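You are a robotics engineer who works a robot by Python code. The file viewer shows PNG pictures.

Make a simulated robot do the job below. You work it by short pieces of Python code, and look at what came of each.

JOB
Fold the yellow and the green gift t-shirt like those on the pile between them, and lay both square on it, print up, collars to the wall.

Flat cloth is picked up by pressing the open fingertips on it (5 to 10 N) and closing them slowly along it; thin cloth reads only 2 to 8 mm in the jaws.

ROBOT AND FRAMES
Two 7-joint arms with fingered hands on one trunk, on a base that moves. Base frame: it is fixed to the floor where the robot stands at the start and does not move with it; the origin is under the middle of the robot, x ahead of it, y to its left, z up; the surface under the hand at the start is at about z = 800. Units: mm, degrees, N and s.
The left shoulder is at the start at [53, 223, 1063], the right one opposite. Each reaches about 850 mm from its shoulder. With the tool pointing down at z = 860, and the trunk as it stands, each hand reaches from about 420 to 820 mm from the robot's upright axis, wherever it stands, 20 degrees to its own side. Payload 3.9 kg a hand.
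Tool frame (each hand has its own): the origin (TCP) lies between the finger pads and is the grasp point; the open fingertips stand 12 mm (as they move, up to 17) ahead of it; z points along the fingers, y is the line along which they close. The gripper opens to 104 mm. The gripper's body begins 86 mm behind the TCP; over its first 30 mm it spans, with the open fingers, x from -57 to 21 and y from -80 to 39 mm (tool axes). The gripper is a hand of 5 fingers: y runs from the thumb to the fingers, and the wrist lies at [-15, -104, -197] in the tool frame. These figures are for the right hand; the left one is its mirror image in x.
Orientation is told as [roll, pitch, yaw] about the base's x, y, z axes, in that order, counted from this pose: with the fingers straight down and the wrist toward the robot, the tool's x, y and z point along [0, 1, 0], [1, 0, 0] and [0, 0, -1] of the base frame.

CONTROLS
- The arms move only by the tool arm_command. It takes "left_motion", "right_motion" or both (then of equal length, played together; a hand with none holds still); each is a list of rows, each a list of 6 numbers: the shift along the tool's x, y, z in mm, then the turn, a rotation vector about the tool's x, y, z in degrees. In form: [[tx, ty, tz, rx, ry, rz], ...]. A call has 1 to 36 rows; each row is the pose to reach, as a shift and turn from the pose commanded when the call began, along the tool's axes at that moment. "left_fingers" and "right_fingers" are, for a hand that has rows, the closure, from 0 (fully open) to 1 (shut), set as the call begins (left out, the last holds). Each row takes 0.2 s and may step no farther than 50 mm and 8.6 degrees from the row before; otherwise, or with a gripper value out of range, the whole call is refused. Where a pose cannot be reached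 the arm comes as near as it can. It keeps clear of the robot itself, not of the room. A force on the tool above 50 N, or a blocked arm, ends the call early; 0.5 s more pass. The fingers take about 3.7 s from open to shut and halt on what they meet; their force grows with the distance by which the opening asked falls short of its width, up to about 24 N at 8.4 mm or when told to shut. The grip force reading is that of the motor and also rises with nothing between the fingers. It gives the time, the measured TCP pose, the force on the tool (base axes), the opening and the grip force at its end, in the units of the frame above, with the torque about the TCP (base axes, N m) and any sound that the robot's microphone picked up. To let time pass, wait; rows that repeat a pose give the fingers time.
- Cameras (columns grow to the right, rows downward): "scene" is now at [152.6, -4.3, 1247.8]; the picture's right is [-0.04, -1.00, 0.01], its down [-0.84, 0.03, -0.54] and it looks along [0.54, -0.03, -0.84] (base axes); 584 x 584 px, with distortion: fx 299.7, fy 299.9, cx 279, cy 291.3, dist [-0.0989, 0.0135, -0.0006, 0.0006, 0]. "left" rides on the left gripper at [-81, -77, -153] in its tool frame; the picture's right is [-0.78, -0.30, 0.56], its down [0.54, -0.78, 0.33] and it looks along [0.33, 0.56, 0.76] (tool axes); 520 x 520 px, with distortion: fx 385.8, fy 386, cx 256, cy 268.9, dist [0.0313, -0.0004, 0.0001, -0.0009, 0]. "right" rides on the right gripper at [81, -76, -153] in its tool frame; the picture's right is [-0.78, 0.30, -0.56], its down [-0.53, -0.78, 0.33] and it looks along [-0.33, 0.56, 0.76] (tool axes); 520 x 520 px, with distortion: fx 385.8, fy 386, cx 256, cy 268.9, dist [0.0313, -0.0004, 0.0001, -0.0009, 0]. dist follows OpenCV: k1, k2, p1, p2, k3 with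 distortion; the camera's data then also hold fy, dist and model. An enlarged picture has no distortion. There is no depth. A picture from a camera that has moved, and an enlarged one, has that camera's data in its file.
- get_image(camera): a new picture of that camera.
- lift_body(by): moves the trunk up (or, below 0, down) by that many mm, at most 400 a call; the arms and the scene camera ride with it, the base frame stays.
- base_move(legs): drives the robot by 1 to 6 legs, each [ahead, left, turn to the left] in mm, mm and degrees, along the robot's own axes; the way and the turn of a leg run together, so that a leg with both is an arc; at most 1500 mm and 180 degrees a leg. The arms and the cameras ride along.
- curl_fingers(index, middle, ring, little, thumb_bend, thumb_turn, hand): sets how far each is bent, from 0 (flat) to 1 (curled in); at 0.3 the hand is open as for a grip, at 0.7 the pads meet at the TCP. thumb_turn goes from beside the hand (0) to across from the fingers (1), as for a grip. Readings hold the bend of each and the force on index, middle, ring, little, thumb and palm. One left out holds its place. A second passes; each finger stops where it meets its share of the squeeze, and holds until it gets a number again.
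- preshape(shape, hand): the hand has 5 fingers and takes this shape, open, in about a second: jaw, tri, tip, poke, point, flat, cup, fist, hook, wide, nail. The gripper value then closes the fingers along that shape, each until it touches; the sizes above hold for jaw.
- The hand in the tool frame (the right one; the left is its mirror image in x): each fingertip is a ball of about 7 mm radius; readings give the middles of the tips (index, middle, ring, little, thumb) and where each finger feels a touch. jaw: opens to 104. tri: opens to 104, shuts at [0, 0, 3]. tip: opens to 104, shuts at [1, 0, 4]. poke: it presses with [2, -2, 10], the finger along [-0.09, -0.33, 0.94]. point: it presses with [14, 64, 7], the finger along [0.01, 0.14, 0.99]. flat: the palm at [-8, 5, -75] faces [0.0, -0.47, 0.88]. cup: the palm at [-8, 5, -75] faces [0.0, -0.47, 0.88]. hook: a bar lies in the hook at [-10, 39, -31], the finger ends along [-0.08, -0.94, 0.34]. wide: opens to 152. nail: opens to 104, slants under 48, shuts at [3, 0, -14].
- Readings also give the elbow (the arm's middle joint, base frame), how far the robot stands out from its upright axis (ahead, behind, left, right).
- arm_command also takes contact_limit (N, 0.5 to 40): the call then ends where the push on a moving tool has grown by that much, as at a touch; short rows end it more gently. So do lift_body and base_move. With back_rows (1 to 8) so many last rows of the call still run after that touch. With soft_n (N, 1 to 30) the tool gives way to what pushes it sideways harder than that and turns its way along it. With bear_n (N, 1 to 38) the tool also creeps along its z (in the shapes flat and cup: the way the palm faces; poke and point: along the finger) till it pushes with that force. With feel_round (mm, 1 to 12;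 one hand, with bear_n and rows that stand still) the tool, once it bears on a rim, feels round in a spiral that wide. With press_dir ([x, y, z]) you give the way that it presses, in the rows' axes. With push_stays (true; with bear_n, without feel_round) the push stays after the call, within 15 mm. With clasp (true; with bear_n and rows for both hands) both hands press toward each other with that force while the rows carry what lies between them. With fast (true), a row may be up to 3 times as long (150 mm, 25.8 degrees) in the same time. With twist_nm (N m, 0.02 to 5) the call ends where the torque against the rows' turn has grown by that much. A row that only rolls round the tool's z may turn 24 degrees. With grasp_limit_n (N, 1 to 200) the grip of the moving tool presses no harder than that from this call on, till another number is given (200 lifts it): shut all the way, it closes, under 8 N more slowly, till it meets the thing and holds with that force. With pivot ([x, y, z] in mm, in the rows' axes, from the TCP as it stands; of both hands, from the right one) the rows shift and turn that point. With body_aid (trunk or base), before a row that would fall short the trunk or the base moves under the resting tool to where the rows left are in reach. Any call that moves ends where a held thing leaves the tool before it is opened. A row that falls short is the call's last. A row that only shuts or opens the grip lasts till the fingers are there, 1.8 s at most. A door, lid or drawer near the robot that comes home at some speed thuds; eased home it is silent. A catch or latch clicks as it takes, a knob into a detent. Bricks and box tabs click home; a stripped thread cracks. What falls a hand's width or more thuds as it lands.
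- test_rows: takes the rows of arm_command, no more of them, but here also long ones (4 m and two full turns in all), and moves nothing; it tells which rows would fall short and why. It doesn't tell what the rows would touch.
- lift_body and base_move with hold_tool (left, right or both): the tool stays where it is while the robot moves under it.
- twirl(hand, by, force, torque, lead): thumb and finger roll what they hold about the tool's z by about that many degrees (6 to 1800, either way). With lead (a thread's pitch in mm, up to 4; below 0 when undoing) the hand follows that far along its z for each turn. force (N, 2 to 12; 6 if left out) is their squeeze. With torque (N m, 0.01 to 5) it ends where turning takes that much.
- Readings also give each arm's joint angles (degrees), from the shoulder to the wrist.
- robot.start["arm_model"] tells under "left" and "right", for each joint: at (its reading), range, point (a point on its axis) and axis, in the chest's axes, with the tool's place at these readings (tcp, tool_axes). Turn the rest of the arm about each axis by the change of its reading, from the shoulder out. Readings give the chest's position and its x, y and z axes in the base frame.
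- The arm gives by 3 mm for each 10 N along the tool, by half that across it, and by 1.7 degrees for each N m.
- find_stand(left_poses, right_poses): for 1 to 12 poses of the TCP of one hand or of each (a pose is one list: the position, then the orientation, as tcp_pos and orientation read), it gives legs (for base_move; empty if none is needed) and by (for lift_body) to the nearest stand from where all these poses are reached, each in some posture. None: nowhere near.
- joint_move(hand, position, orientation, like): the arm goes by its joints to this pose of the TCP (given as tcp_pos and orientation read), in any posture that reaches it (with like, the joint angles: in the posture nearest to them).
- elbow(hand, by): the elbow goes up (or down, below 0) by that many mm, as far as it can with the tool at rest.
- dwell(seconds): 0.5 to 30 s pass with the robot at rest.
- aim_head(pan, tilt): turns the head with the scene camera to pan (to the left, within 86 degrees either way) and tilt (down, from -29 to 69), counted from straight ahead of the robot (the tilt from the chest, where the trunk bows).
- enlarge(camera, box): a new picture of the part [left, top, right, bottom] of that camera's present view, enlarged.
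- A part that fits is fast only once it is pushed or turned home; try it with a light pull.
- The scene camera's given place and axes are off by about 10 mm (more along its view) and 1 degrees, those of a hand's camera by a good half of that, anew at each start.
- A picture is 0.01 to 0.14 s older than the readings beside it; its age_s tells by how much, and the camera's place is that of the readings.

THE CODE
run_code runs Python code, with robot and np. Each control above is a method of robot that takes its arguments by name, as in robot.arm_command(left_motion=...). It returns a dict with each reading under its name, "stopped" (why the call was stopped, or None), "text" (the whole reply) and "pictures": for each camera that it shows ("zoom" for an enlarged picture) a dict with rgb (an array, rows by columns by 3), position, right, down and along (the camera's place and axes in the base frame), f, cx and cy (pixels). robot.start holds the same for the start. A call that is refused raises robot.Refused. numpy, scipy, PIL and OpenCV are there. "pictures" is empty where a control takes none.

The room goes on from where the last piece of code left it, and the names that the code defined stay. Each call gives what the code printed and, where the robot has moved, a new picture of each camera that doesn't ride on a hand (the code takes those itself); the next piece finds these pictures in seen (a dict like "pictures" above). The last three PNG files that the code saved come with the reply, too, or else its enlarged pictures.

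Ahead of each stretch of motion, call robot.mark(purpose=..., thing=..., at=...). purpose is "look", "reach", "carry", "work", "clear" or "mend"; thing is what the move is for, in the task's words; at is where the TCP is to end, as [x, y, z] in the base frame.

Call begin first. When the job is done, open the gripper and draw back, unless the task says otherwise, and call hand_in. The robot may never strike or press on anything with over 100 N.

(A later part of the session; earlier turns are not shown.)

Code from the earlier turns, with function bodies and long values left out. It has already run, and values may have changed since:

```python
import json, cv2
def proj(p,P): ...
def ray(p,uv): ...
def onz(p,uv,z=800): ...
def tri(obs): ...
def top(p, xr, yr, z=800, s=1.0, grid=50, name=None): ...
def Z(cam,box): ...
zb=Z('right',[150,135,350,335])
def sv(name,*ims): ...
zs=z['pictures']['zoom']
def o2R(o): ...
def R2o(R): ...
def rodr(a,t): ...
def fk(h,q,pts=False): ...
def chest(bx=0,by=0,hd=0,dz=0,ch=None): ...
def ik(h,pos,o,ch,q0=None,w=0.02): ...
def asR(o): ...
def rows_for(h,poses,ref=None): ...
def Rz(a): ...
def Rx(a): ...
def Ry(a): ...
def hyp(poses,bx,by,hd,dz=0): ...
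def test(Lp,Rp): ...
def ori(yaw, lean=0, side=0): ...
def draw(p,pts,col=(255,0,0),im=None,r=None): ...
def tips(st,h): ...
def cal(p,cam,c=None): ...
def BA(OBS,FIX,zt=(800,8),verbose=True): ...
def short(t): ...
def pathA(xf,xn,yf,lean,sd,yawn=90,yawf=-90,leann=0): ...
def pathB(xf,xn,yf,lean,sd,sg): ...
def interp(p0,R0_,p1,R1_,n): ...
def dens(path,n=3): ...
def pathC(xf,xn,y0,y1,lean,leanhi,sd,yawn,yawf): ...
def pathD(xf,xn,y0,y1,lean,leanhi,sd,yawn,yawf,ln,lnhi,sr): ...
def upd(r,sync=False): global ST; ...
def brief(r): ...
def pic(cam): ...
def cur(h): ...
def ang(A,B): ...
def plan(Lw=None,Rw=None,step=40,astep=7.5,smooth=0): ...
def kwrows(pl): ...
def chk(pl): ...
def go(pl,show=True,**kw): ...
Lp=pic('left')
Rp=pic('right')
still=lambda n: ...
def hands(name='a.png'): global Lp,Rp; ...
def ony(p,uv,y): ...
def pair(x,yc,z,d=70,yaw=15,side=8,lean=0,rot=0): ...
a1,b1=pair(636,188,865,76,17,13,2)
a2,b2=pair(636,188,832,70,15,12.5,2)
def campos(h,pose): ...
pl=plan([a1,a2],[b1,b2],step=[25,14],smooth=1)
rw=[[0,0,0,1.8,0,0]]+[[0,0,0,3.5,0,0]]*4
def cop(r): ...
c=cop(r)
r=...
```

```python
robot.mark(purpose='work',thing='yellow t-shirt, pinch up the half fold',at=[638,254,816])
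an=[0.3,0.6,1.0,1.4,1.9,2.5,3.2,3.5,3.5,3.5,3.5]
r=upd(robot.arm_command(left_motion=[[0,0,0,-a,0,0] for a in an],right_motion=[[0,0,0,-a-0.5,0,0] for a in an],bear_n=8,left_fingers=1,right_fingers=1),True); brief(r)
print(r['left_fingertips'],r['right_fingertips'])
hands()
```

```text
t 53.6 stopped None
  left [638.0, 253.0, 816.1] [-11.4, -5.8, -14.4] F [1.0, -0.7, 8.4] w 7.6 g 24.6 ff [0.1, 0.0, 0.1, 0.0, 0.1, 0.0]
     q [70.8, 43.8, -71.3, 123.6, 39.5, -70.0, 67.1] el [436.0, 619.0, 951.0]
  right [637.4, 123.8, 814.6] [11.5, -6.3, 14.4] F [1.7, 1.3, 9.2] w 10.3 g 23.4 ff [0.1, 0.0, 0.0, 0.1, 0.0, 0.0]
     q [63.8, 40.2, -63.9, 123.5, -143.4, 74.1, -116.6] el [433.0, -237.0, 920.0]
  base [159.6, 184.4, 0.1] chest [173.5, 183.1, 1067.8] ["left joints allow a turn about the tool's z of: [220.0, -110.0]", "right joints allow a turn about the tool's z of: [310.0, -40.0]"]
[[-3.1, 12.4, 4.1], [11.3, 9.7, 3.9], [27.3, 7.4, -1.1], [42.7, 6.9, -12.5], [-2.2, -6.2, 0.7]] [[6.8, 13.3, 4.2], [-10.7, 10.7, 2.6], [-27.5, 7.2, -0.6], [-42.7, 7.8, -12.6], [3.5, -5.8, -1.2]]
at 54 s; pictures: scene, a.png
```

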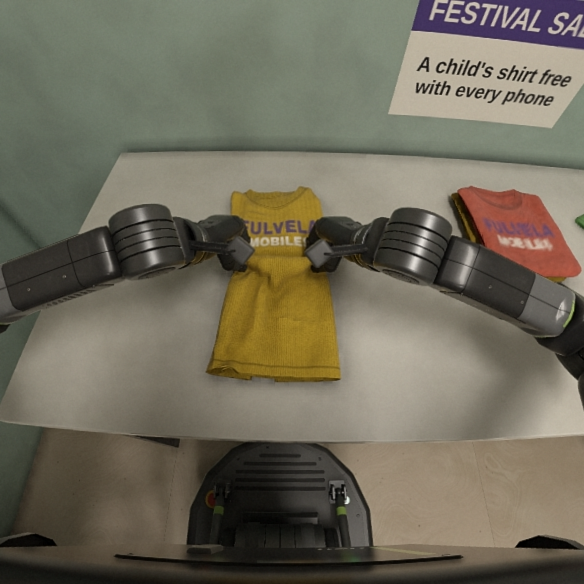

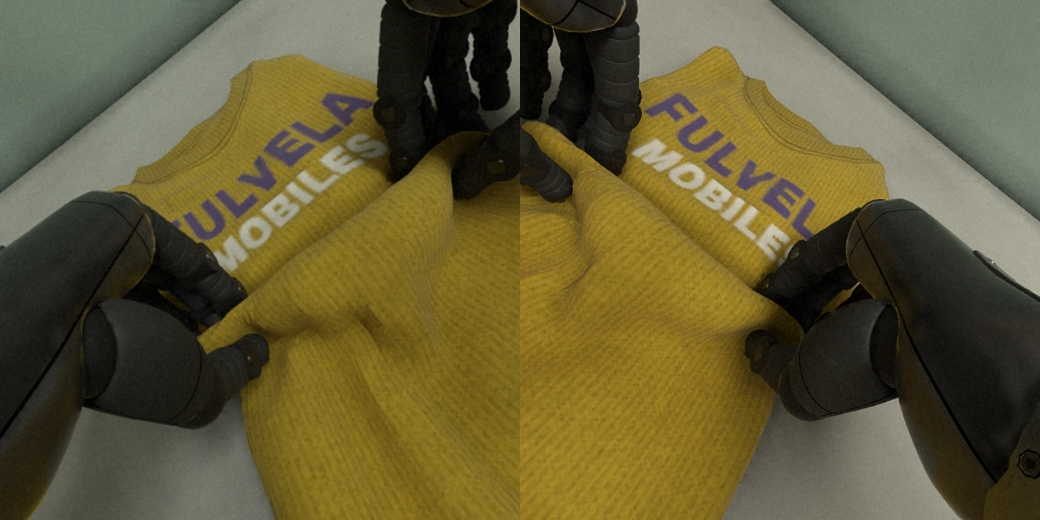

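```python
robot.mark(purpose='carry',thing='yellow t-shirt, lift by the half fold',at=[660,258,1090])
a1,b1=pair(638,188.4,835,66,15,12.5,2); a2,b2=pair(640,188.4,960,68,14,13.5,5); a3,b3=pair(650,188.4,1095,69,13,14,10)
pl=plan([a1,a2,a3],[b1,b2,b3],step=[9,18,22]); print(chk(pl))
r=go(pl); hands()
a=Z('scene',[170,60,400,290]); sv('b.png',a['rgb'])
```

```text
every row is in reach
t 57.6 stopped None
  left [651.7, 257.9, 1090.6] [-11.8, -11.9, -10.6] F [0.2, -2.0, 0.1] w 3.0 g 23.8 ff [0.0, 0.0, 0.1, 0.1, 0.0, 0.0]
     q [102.0, 36.6, -54.5, 115.6, 67.7, -92.4, 64.2] el [483.0, 589.0, 1090.1]
  right [651.8, 118.9, 1090.8] [11.7, -12.0, 10.4] F [-0.3, 2.0, -0.4] w 4.9 g 23.8 ff [0.0, 0.0, 0.0, 0.1, 0.0, 0.1]
     q [97.2, 31.5, -48.3, 115.3, -116.8, 98.4, -117.0] el [500.0, -198.0, 1069.0]
  base [159.5, 184.4, 0.1] chest [174.8, 183.1, 1068.5] ["left joints allow a turn about the tool's z of: [200.0, -150.0]", "right joints allow a turn about the tool's z of: [320.0, -40.0]"]
at 59 s; pictures: scene, a.png, b.png
```

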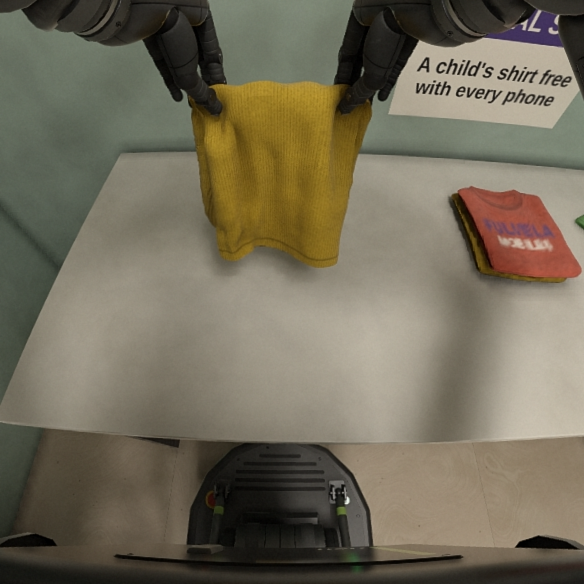

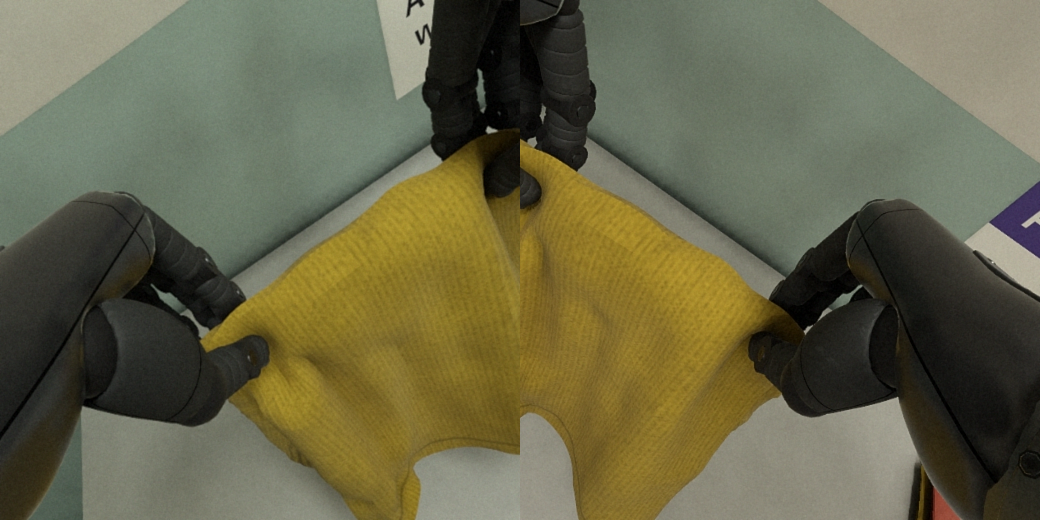

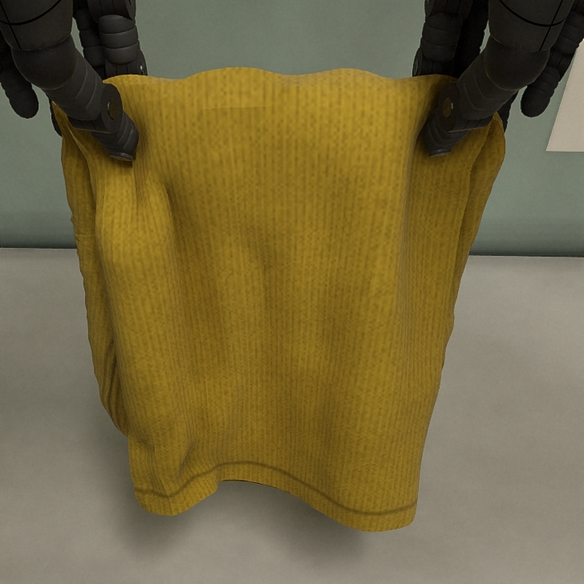

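```python
S=pic('scene'); ac=cal(a,'scene')
def onx(p,uv,x):
    d=ray(p,uv); return p['position']+d*(x-p['position'][0])/d[0]
for uv in [(140,505),(165,516),(235,479),(385,531),(413,520),(125,435)]:
    print(uv,[onx(ac,uv,x).round() for x in (620,640,660)])
print('hem mid',tri([(ac,(235,479)),(Lp,(420,445)),(Rp,(30,412))]))
zp=Z('scene',[435,165,584,314])
sv('a.png',zp['rgb'],zs['rgb'])
sv('b.png',top(cal(zp,'scene'),(580,900),(-440,-150),z=830,s=1.8),top(cal(zs,'scene'),(580,900),(-440,-150),z=830,s=1.8),top(cal(zb,'right'),(580,900),(-440,-150),z=830,s=1.8))
```

```text
(140, 505) [array([620., 283., 863.]), array([640., 290., 838.]), array([660., 296., 812.])]
(165, 516) [array([620., 268., 851.]), array([640., 273., 825.]), array([660., 278., 798.])]
(235, 479) [array([620., 216., 891.]), array([640., 218., 867.]), array([660., 220., 844.])]
(385, 531) [array([620., 110., 834.]), array([640., 105., 807.]), array([660., 100., 780.])]
(413, 520) [array([620.,  92., 848.]), array([640.,  86., 821.]), array([660.,  80., 795.])]
(125, 435) [array([620., 281., 931.]), array([640., 287., 910.]), array([660., 294., 889.])]
hem mid (array([634.95521113, 215.2619022 , 876.05410999]), [3.0216323945973884, 4.847767380668359, 2.159265952909848])
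at 59 s; pictures: a.png, b.png
```

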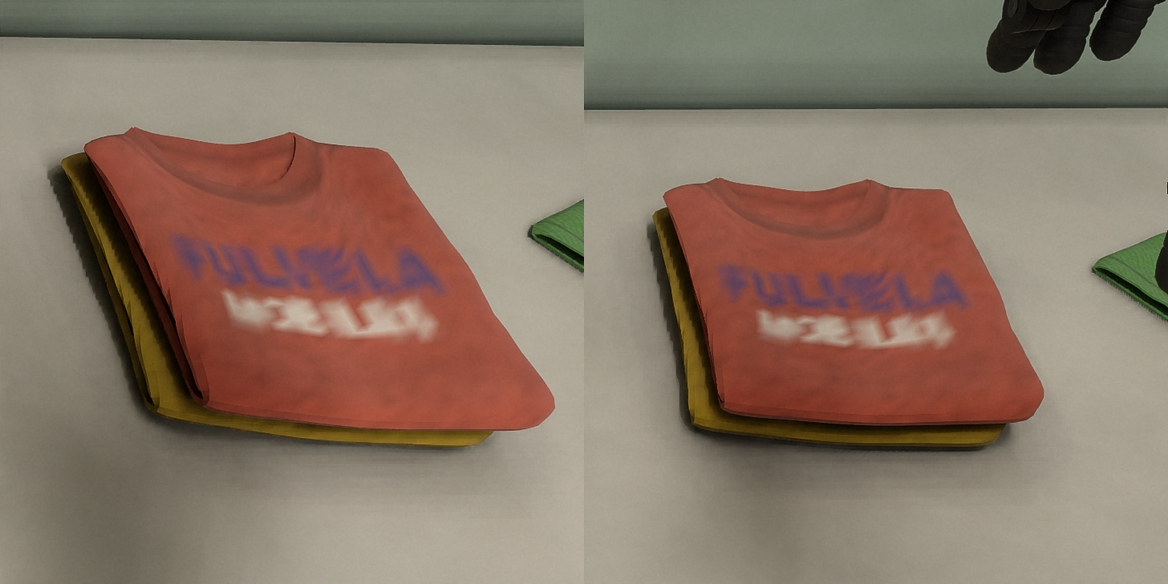

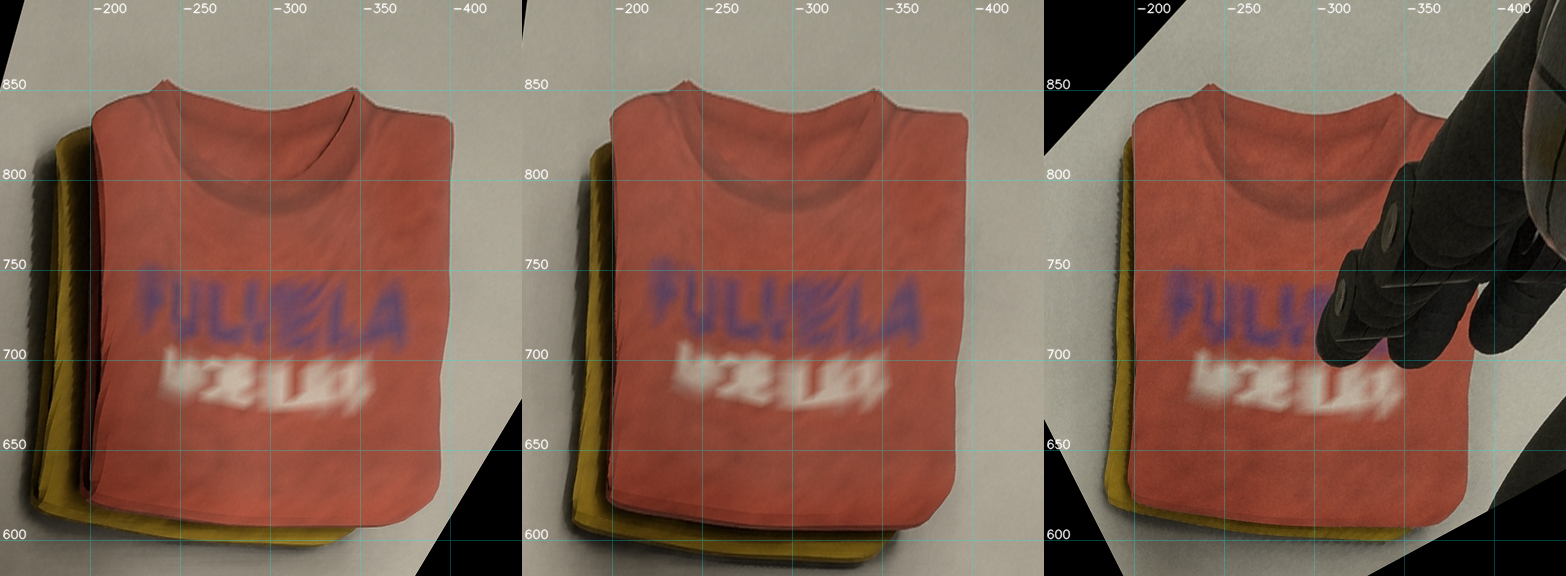

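```python
robot.mark(purpose='carry',thing='yellow t-shirt to the pile',at=[652,-224,1091])
r=upd(robot.base_move(legs=[[0,-482,0]]),True); brief(r)
hands()
```

```text
t 61.8 stopped None
  left [652.3, -221.0, 1090.0] [-11.9, -12.0, -10.5] F [-0.2, -2.0, 0.1] w 3.0 g 24.3 ff [0.0, 0.0, 0.0, 0.0, 0.0, 0.0]
     q [101.9, 36.7, -54.5, 115.7, 67.6, -92.4, 64.3] el [484.0, 108.0, 1090.0]
  right [652.4, -360.0, 1090.2] [11.7, -12.0, 10.5] F [-0.3, 2.2, -0.3] w 4.9 g 23.9 ff [0.0, 0.0, 0.1, 0.1, 0.0, 0.0]
     q [97.1, 31.5, -48.3, 115.4, -116.9, 98.3, -116.9] el [501.0, -679.0, 1069.0]
  base [157.6, -301.6, -0.0] chest [175.4, -296.2, 1068.4] []
at 62 s; pictures: scene, a.png
```

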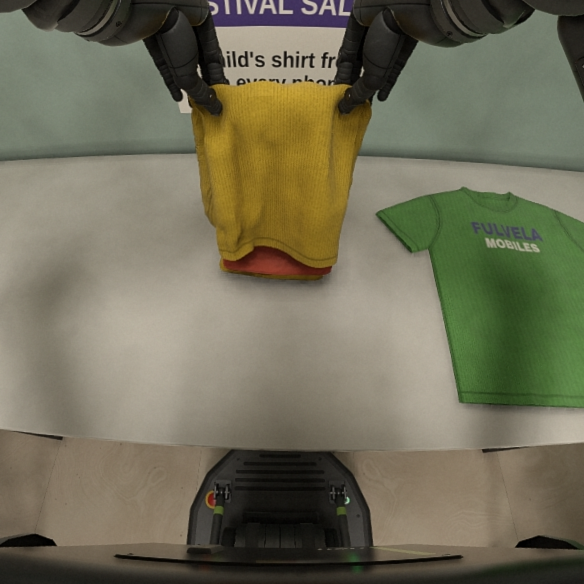

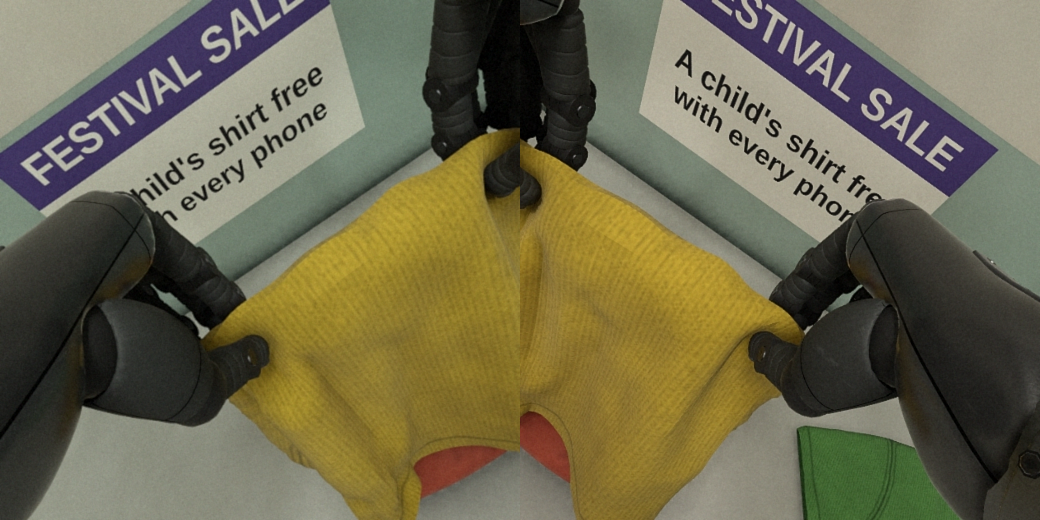

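```python
def yline(x): return -294-np.tan(np.radians(2))*(x-728)
def PP(x,z,lean,d=68.5,yl=yline,rot=-2): return pair(x,yl(x),z,d,13,14,lean,rot)
W=[PP(800,1090,16),PP(900,1075,22),PP(870,1045,22),PP(835,1035,22),PP(640,852,25)]
pl=plan([w[0] for w in W],[w[1] for w in W],step=30); print(chk(pl))
W=W[:2]
robot.mark(purpose='carry',thing='yellow t-shirt to the far edge of the pile',at=list(W[-1][0][0].round()))
pl=plan([w[0] for w in W],[w[1] for w in W],step=[22,16],smooth=1)
r=go(pl); hands()
a=cal(Z('scene',[190,60,390,290]),'scene'); sv('b.png',a['rgb'],top(a,(580,900),(-440,-150),z=833,s=1.8))
```

```text
right hand would fall short: row 22, 23 (row 22: joint 5 at its end (1 is at the shoulder); short by 6.0 mm and 0.0 degrees
t 65.8 stopped None
  left [903.1, -233.5, 1074.7] [-9.6, -24.0, -10.3] F [0.2, -2.0, 0.1] w 3.0 g 24.2 ff [0.1, 0.1, 0.0, 0.0, 0.0, 0.1]
     q [98.9, 19.1, -59.8, 65.9, 51.9, -60.4, 35.0] el [528.0, 17.0, 1074.0]
  right [897.4, -369.6, 1075.0] [9.6, -23.8, 6.2] F [-0.4, 1.3, -0.5] w 4.9 g 24.3 ff [0.0, 0.1, 0.1, 0.0, 0.0, 0.1]
     q [97.1, 19.2, -56.8, 69.4, -134.3, 65.2, -140.5] el [528.0, -613.0, 1065.0]
  base [157.7, -301.8, -0.0] chest [176.9, -297.9, 1068.4] ["left joints allow a turn about the tool's z of: [60.0, -80.0]", "right joints allow a turn about the tool's z of: [80.0, -20.0]"]
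at 67 s; pictures: scene, a.png, b.png
```

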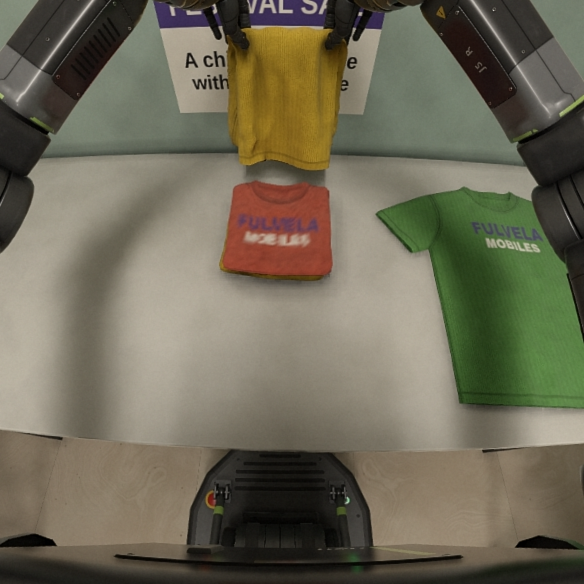

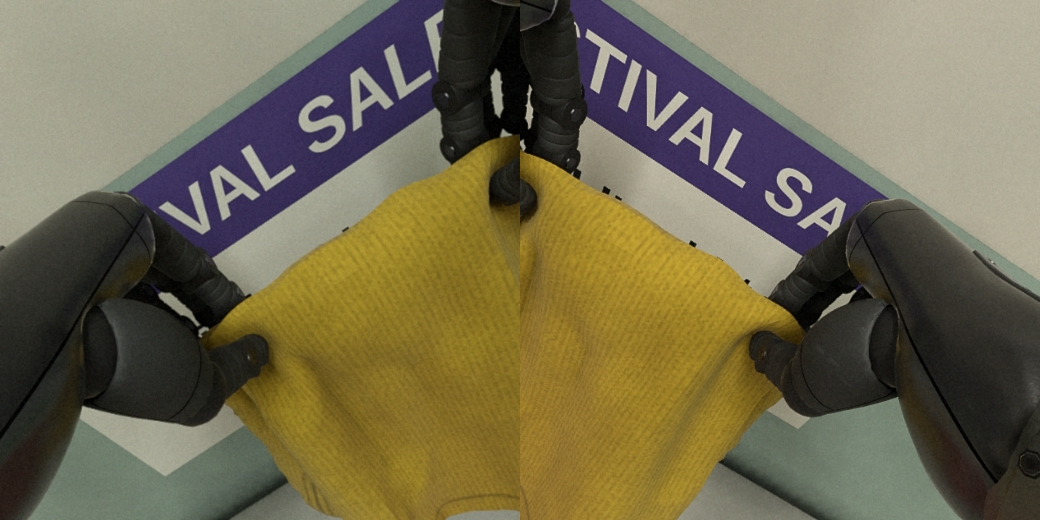

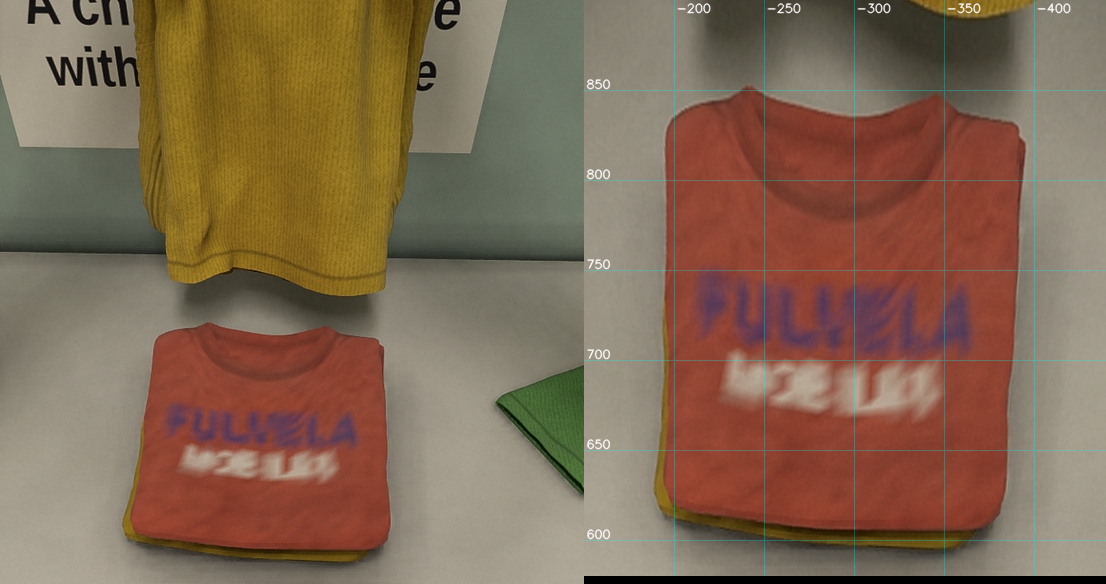

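```python
def yline(x): return -291.5-np.tan(np.radians(2))*(x-720)
def PP(x,z,lean,d=68.5,yl=None,rot=-2,yaw=13,side=14): return pair(x,(yl or yline)(x),z,d,yaw,side,lean,rot)
for le,yw in [(25,18),(22,16),(20,15),(18,13)]:
    W=[PP(872,1048,22),PP(835,1030,22),PP(730,935,22,yaw=(13+yw)/2),PP(634,858,le,d=67.5,yaw=yw),PP(615,880,le,d=70,yaw=yw)]
    pl=plan([w[0] for w in W],[w[1] for w in W],step=15,smooth=1); print(le,yw,len(pl['left']),chk(pl))
```

```text
25 18 27 right hand would fall short: row 23, 24, 25, 26, 27 (row 23: joint 5 at its end (1 is at the shoulder); short by 11.0 mm and 1.0 degrees
22 16 27 right hand would fall short: row 25, 26 (row 25: joint 5 at its end (1 is at the shoulder); short by 9.0 mm and 1.0 degrees
20 15 27 every row is in reach
18 13 27 every row is in reach
at 67 s; pictures: scene
```

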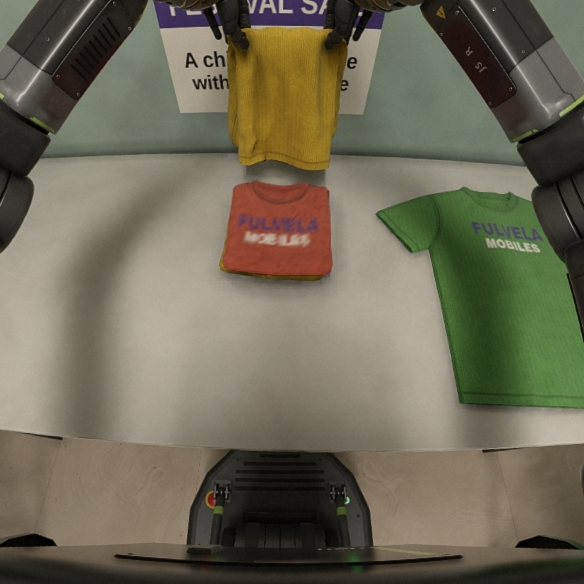

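```python
W=[PP(872,1048,22),PP(835,1030,22),PP(733,937,20),PP(641,861,18,d=67.5)]
robot.mark(purpose='carry',thing='yellow t-shirt, lay it halved on the pile',at=list(W[-1][0][0].round()))
pl=plan([w[0] for w in W],[w[1] for w in W],step=[14,14,14],smooth=1); print(chk(pl))
r=go(pl); hands()
a=cal(Z('scene',[190,130,370,310]),'scene'); sv('b.png',a['rgb'],top(a,(580,900),(-440,-150),z=852,s=1.8))
```

```text
Traceback (most recent call last):
  File "code38", line 4, in <module>
    pl=plan([w[0] for w in W],[w[1] for w in W],step=[14,14,14],smooth=1); print(chk(pl))
  File "code14", line 9, in plan
    k=max(1,max(int(np.ceil(max(np.linalg.norm(w[i+1][0]-w[i][0])/steps[i],ang(w[i][1],w[i+1][1])/astep))) for w in W.values()))
            ~~~^^^^^^^^^^^^^^^^^^^^^^^^^^^^^^^^^^^^^^^^^^^^^^^^^^^^^^^^^^^^^^^^^^^^^^^^^^^^^^^^^^^^^^^^^^^^^^^^^^^^^^^^^^^^^^^^
  File "code14", line 9, in <genexpr>
    k=max(1,max(int(np.ceil(max(np.linalg.norm(w[i+1][0]-w[i][0])/steps[i],ang(w[i][1],w[i+1][1])/astep))) for w in W.values()))
                                                                  ~~~~~^^^
IndexError: list index out of range
at 67 s; pictures: none, as the robot has not moved
```

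```python
pl=plan([w[0] for w in W],[w[1] for w in W],step=14,smooth=1); print(chk(pl))
r=go(pl); hands()
a=cal(Z('scene',[190,130,370,310]),'scene'); sv('b.png',a['rgb'],top(a,(580,900),(-440,-150),z=852,s=1.8))
```

```text
every row is in reach
t 72.8 stopped None
  left [642.7, -221.8, 863.0] [-10.1, -20.7, -11.0] F [1.8, -1.8, 5.1] w 2.3 g 23.9 ff [0.1, 0.0, 0.0, 0.0, 0.0, 0.0]
     q [66.8, 45.7, -67.7, 132.8, 22.1, -73.0, 73.1] el [422.0, 147.0, 942.0]
  right [640.2, -356.2, 860.6] [10.3, -20.9, 6.8] F [0.7, 1.1, 2.8] w 4.9 g 23.8 ff [0.0, 0.0, 0.1, 0.0, 0.0, 0.0]
     q [63.9, 39.1, -66.3, 132.7, -163.4, 81.8, -105.0] el [436.0, -713.0, 919.0]
  base [157.7, -301.8, -0.0] chest [174.3, -297.9, 1068.8] ["left joints allow a turn about the tool's z of: [240.0, -90.0]", "right joints allow a turn about the tool's z of: [40.0, -60.0]"]
at 74 s; pictures: scene, a.png, b.png
```

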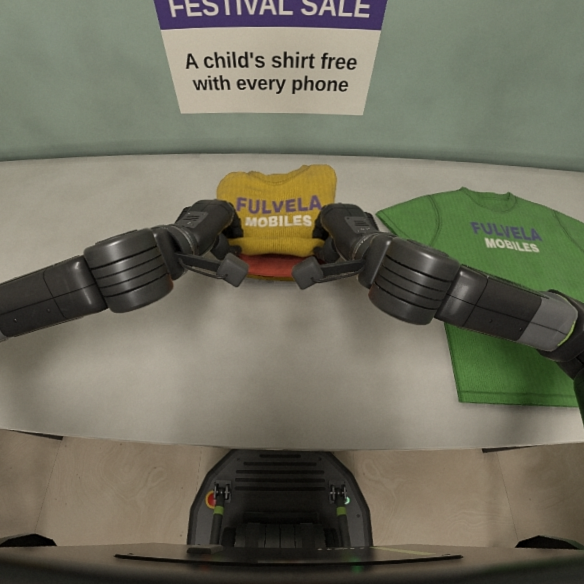

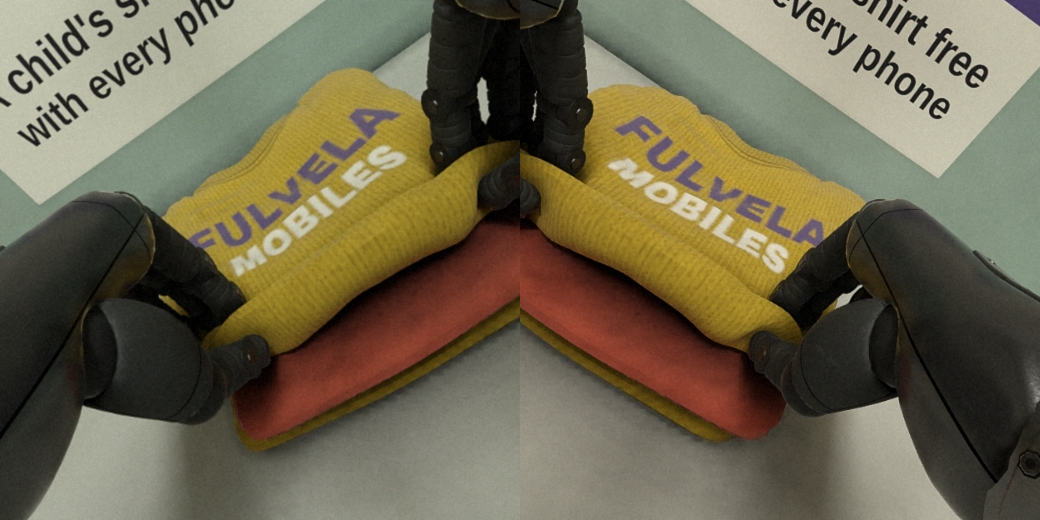

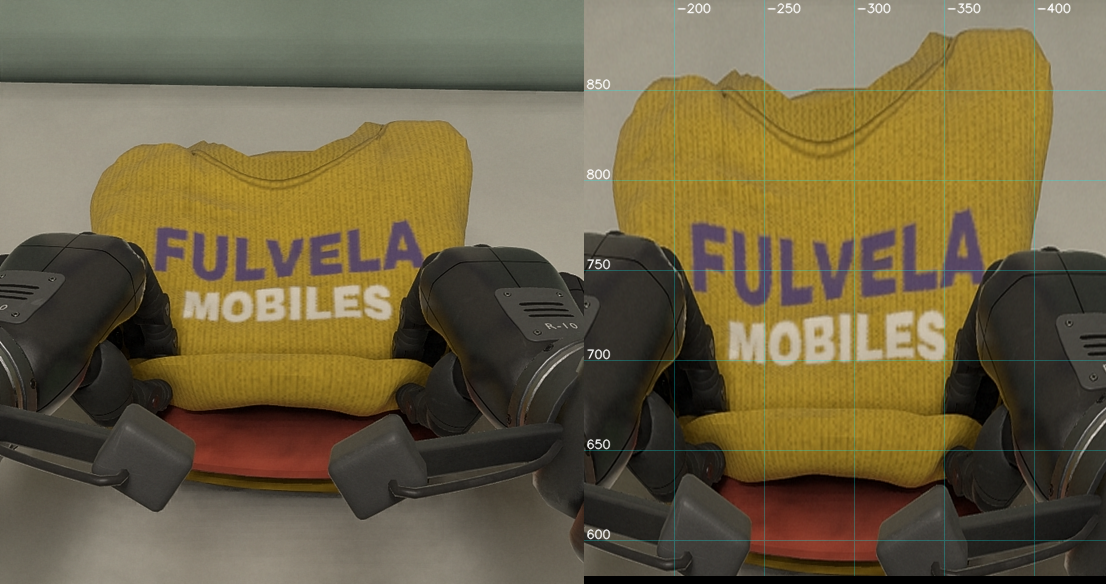

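```python
zl=cal(Z('left',[150,50,450,350]),'left'); zr=cal(Z('right',[50,50,350,350]),'right')
sv('a.png',zl['rgb'],zr['rgb'])
def sweep(pics,xr,yr,zs,s=1.0,win=13):
    cost=[]
    def feat(im):
        im=im.astype(np.float32); g=im.sum(2)+1
        f=np.stack([im[...,0]/g,im[...,2]/g],-1)*300
        L=np.log(g); L=(L-cv2.GaussianBlur(L,(0,0),6))*60
        return np.dstack([cv2.GaussianBlur(f,(0,0),1),cv2.GaussianBlur(L,(0,0),1)])
    for zz in zs:
        ims=[top(p,xr,yr,zz,s,grid=0) for p in pics]
        F=[feat(i) for i in ims]; ok=[(i.astype(int).sum(2)>130)&(i.max(2).astype(int)-i.min(2)>12) for i in ims]
        c=np.zeros(F[0].shape[:2],np.float32); n=c.copy()
        for i in range(len(F)):
            for j in range(i):
                w=(ok[i]&ok[j]).astype(np.float32); c+=w*np.minimum(np.abs(F[i]-F[j]).sum(2),40); n+=w
        cost.append((cv2.blur(c,(win,win))+0.05*30)/(cv2.blur(n,(win,win))+0.05))
    cost=np.array(cost); return np.array(zs)[cost.argmin(0)],cost
def heights(pics,pts,zs=np.arange(815,925,2),r=14):
    # patch matching along the first picture's ray
    out=[]
    for uv in pts:
        best=[]
        for zz in zs:
            P=onz(pics[0],uv,zz); ims=[top(p,(P[0]-r,P[0]+r),(P[1]-r,P[1]+r),zz,1,grid=0)[:2*r,:2*r].astype(np.float32) for p in pics]
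            v=[(i-i.mean((0,1))).ravel() for i in ims]; v=[x/(np.linalg.norm(x)+1e-6) for x in v]
            best.append([v[0]@x for x in v[1:]])
        best=np.array(best); k=best.argmax(0)
        out.append((uv,[(onz(pics[0],uv,zs[kk]).round(),round(float(best[kk,i]),2)) for i,kk in enumerate(k)]))
    return out
for o in heights([a,zl,zr],[(170,245),(230,262),(290,255),(350,250),(405,240),(200,305),(290,303),(375,302),(275,182),(200,150),(370,130)]): print(o)
```

```text
((170, 245), [(array([ 737., -223.,  873.]), 0.31), (array([ 743., -222.,  867.]), 0.77)])
((230, 262), [(array([ 730., -257.,  867.]), 0.91), (array([ 736., -257.,  861.]), 0.94)])
((290, 255), [(array([ 736., -292.,  867.]), 0.82), (array([ 742., -292.,  861.]), 0.91)])
((350, 250), [(array([ 733., -326.,  873.]), 0.73), (array([ 740., -327.,  867.]), 0.93)])
((405, 240), [(array([ 735., -357.,  879.]), 0.81), (array([ 742., -359.,  873.]), 0.36)])
((200, 305), [(array([ 693., -242.,  869.]), 0.88), (array([ 701., -241.,  861.]), 0.77)])
((290, 303), [(array([ 695., -292.,  869.]), 0.59), (array([ 701., -292.,  863.]), 0.87)])
((375, 302), [(array([ 692., -339.,  873.]), 0.61), (array([ 700., -340.,  865.]), 0.95)])
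((275, 182), [(array([ 795., -282.,  871.]), 0.38), (array([ 795., -282.,  871.]), 0.44)])
((200, 150), [(array([ 782., -240.,  903.]), 0.51), (array([ 785., -240.,  901.]), 0.53)])
((370, 130), [(array([ 812., -339.,  895.]), 0.44), (array([ 821., -340.,  889.]), 0.43)])
at 74 s; pictures: a.png
```

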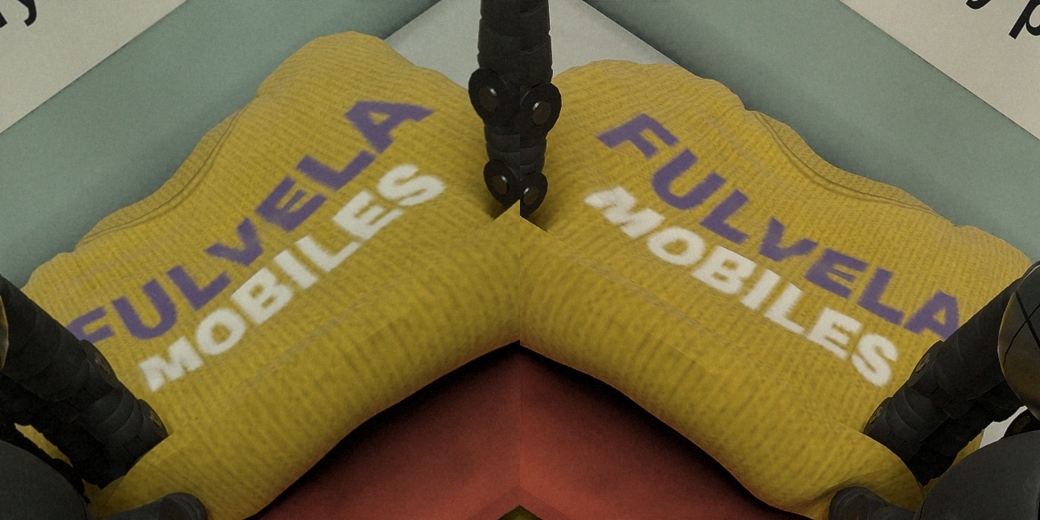

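```python
zl2=cal(Z('left',[240,50,400,210]),'left'); zr2=cal(Z('right',[130,110,350,330]),'right'); zs2=cal(Z('scene',[210,150,345,285]),'scene')
zl3=cal(Z('left',[150,110,310,270]),'left'); zr3=cal(Z('right',[60,60,220,220]),'right')
sv('a.png',zl2['rgb'],zr2['rgb']); sv('b.png',zl3['rgb'],zr3['rgb']); sv('c.png',zs2['rgb'])
print(zl2['position'],zr2['position'],zs2['position'])
```

```text
[ 506.69120359 -250.7910402   988.4733193 ] [ 501.75527342 -322.66688266  991.17047222] [ 315.80876984 -292.51049859 1246.94266901]
at 74 s; pictures: a.png, b.png, c.png
```

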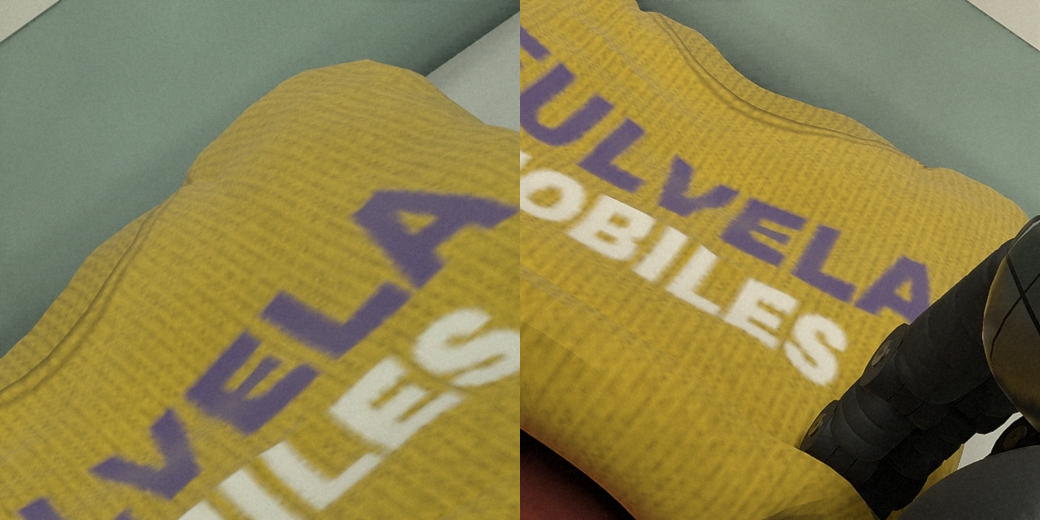

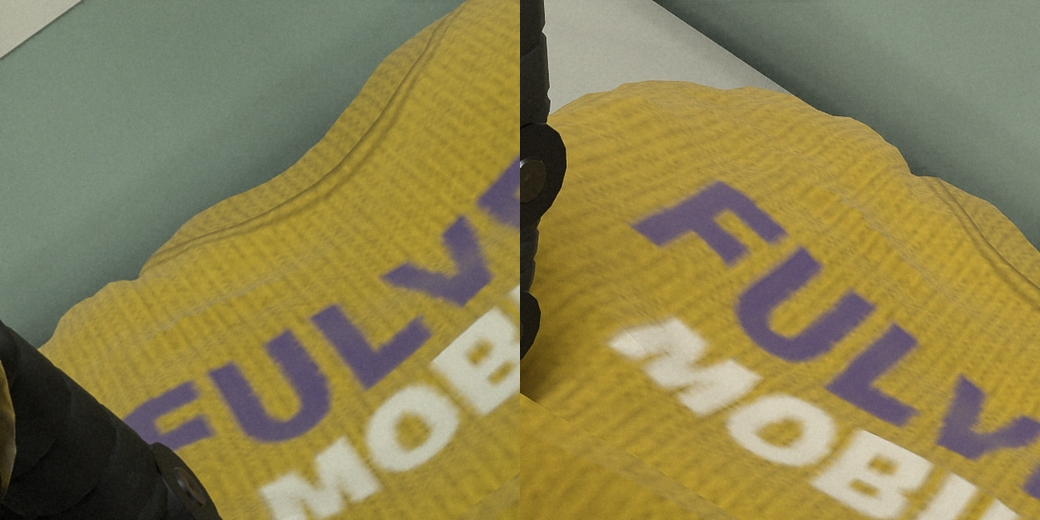

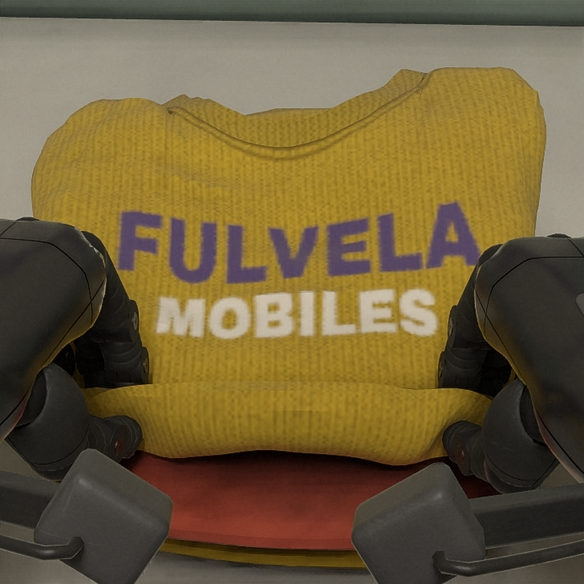

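```python
F={'seamR':[(zs2,(429,72)),(zl2,(188,183)),(zr2,(400,166))],'seamL':[(zs2,(166,108)),(zl3,(138,278)),(zr3,(394,174))],
 'Atop':[(zs2,(447,204)),(zl2,(365,202)),(zr2,(392,261))],'Ftl':[(zs2,(121,212)),(zr3,(200,181))],'Mbl':[(zs2,(156,334)),(zr3,(88,343))],
 'Utl':[(zs2,(168,215)),(zl3,(208,372)),(zr3,(283,249))],'neckmid':[(zs2,(275,158)),(zl3,(330,180)),(zr2,(225,110))],'shR':[(zs2,(512,68)),(zl2,(370,60))]}
for k,v in F.items():
    X,e=tri(v); print(k,X.round(),np.round(e,1))
for zz in [860,875,890]: print(zz,onz(zs2,(32,190),zz).round(),onz(zs2,(546,125),zz).round(),onz(zs2,(100,100),zz).round(),onz(zs2,(500,68),zz).round(),onz(zs2,(180,96),zz).round(),onz(zs2,(402,70),zz).round())
```

```text
seamR [ 853. -351.  869.] [2.1 2.4 4.4]
seamL [ 832. -230.  866.] [1.6 1.3 1.4]
Atop [ 751. -355.  879.] [0.3 2.4 2.2]
Ftl [ 757. -214.  869.] [1. 1.]
Mbl [ 689. -233.  864.] [1. 1.]
Utl [ 758. -235.  867.] [1.4 1.6 1.4]
neckmid [ 787. -283.  875.] [2.9 2.5 3.4]
shR [ 826. -393.  885.] [7.6 7.6]
860 [ 781. -170.  860.] [ 828. -408.  860.] [ 845. -195.  860.] [ 872. -390.  860.] [ 849. -233.  860.] [ 870. -341.  860.]
875 [ 762. -174.  875.] [ 809. -404.  875.] [ 825. -199.  875.] [ 850. -386.  875.] [ 828. -236.  875.] [ 848. -340.  875.]
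890 [ 744. -179.  890.] [ 789. -399.  890.] [ 804. -202.  890.] [ 829. -382.  890.] [ 807. -238.  890.] [ 827. -338.  890.]
at 74 s; pictures: none, as the robot has not moved
```

```python
robot.mark(purpose='carry',thing='yellow t-shirt, fold onto the near edge of the pile',at=[633,-222,866])
pL,RL=cur('left'); pR,RR=cur('right')
pl={'left':[(pL+[-3,0,3],RL),(pL+[-8,0,4],RL)],'right':[(pR+[-4,0,4],Ry(2)@RR),(pR+[-10,0,6],Ry(3)@RR)]}
print(chk(pl)); r=go(pl)
robot.mark(purpose='clear',thing='yellow t-shirt',at=[600,-140,935])
pL,RL=cur('left'); pR,RR=cur('right')
d=[(0,0),(1,0),(3,1),(6,2),(9,3),(13,5),(17,7),(22,11),(28,18),(35,28),(41,42)]
pl={'left':[(pL+[-a,0,b],Ry(i*0.6)@RL) for i,(a,b) in enumerate(d)],'right':[(pR+[-a,0,b],Ry(i*0.6)@RR) for i,(a,b) in enumerate(d)]}
pl['left']+=interp(*pl['left'][-1],np.array([615,-125,945.]),ori(-40,8,12),5)
pl['right']+=interp(*pl['right'][-1],np.array([612,-455,945.]),ori(38,8,-12),5)
c=chk(pl); print(c)
r=go(pl,left_fingers=0.5,right_fingers=0.5); hands()
a=cal(Z('scene',[190,130,370,310]),'scene'); sv('b.png',a['rgb'],top(a,(580,900),(-440,-150),z=860,s=1.8))
```

```text
every row is in reach
t 74.9 stopped None
  left [634.7, -221.2, 865.9] [-10.2, -20.4, -11.0] F [1.0, -1.8, 2.0] w 1.9 g 24.1 ff [0.0, 0.1, 0.0, 0.0, 0.1, 0.1]
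     q [66.9, 46.0, -67.4, 134.4, 22.6, -74.5, 73.5] el [421.0, 148.0, 943.0]
  right [630.1, -355.7, 865.9] [10.7, -17.7, 6.7] F [0.3, 1.0, 0.4] w 4.6 g 24.4 ff [0.0, 0.0, 0.0, 0.0, 0.1, 0.1]
     q [65.4, 38.7, -65.0, 133.6, -158.1, 84.8, -105.0] el [441.0, -711.0, 924.0]
  base [157.7, -301.8, -0.0] chest [174.6, -297.8, 1068.6] ["left joints allow a turn about the tool's z of: [240.0, -90.0]", "right joints allow a turn about the tool's z of: [300.0, -50.0]"]
every row is in reach
t 79.9 stopped None
  left [615.6, -124.9, 944.0] [-4.4, -14.0, -38.6] F [0.1, 0.0, 0.2] w 52.4 g 0.0 ff [0.1, 0.1, 0.1, 0.0, 0.0, 0.0]
     q [77.9, 68.6, -56.1, 127.7, 79.7, -56.3, 21.8] el [342.0, 224.0, 1025.0]
  right [612.5, -456.0, 944.6] [4.9, -13.5, 36.5] F [-0.4, -0.2, 0.1] w 52.4 g 0.1 ff [0.0, 0.1, 0.0, 0.0, 0.1, 0.1]
     q [70.3, 63.3, -46.2, 129.4, -105.7, 63.8, -153.0] el [361.0, -807.0, 999.0]
  base [157.7, -301.8, -0.0] chest [174.6, -297.9, 1068.1] ["left joints allow a turn about the tool's z of: [200.0, -140.0]", "right joints allow a turn about the tool's z of: [340.0, -10.0]"]
at 80 s; pictures: scene, a.png, b.png
```

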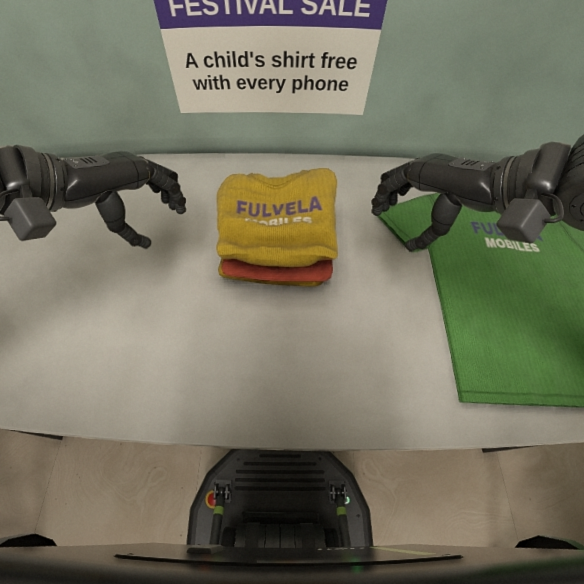

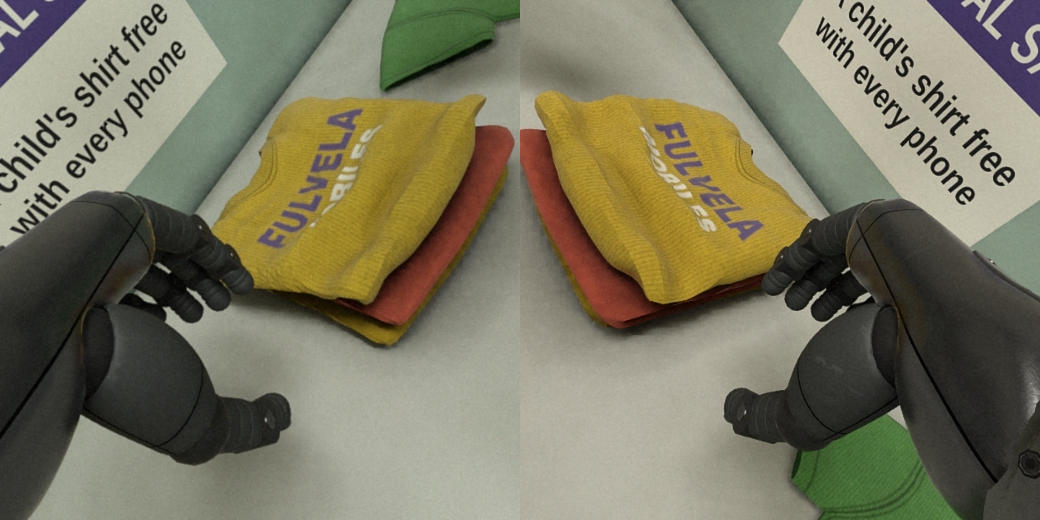

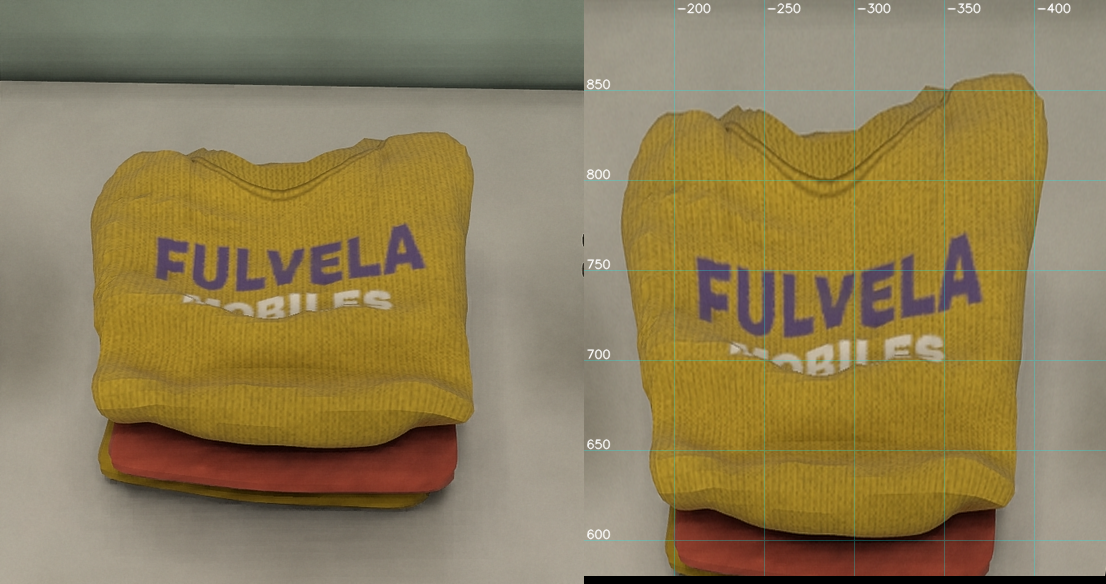

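```python
zl=cal(Z('left',[210,60,520,370]),'left'); zr=cal(Z('right',[0,60,310,370]),'right')
sv('a.png',cv2.resize(zl['rgb'],None,fx=1.4,fy=1.4),cv2.resize(zr['rgb'],None,fx=1.4,fy=1.4))
zl4=cal(Z('left',[230,220,420,370]),'left'); zr4=cal(Z('right',[70,210,270,360]),'right')
sv('b.png',zl4['rgb'],zr4['rgb'])
print(zl['position'],zr['position'])
for o in heights([a,zl,zr],[(170,255),(230,268),(290,265),(350,260),(405,250),(340,300),(375,298),(275,192)]): print(o)
```

```text
[ 485.17575653 -110.82760556 1077.39133338] [ 481.47463888 -470.97984668 1085.80152141]
((170, 255), [(array([ 734., -222.,  867.]), 0.58), (array([ 736., -222.,  865.]), 0.85)])
((230, 268), [(array([ 726., -257.,  865.]), 0.8), (array([ 730., -257.,  861.]), 0.83)])
((290, 265), [(array([ 726., -292.,  867.]), 0.62), (array([ 731., -292.,  863.]), 0.71)])
((350, 260), [(array([ 757., -329.,  843.]), 0.46), (array([ 727., -326.,  871.]), 0.65)])
((405, 250), [(array([ 722., -356.,  883.]), 0.43), (array([ 724., -356.,  881.]), 0.77)])
((340, 300), [(array([ 695., -320.,  871.]), 0.48), (array([ 697., -320.,  869.]), 0.75)])
((375, 298), [(array([ 739., -344.,  829.]), 0.41), (array([ 695., -339.,  873.]), 0.76)])
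((275, 192), [(array([ 772., -283.,  881.]), 0.2), (array([ 787., -283.,  869.]), 0.29)])
at 80 s; pictures: a.png, b.png
```

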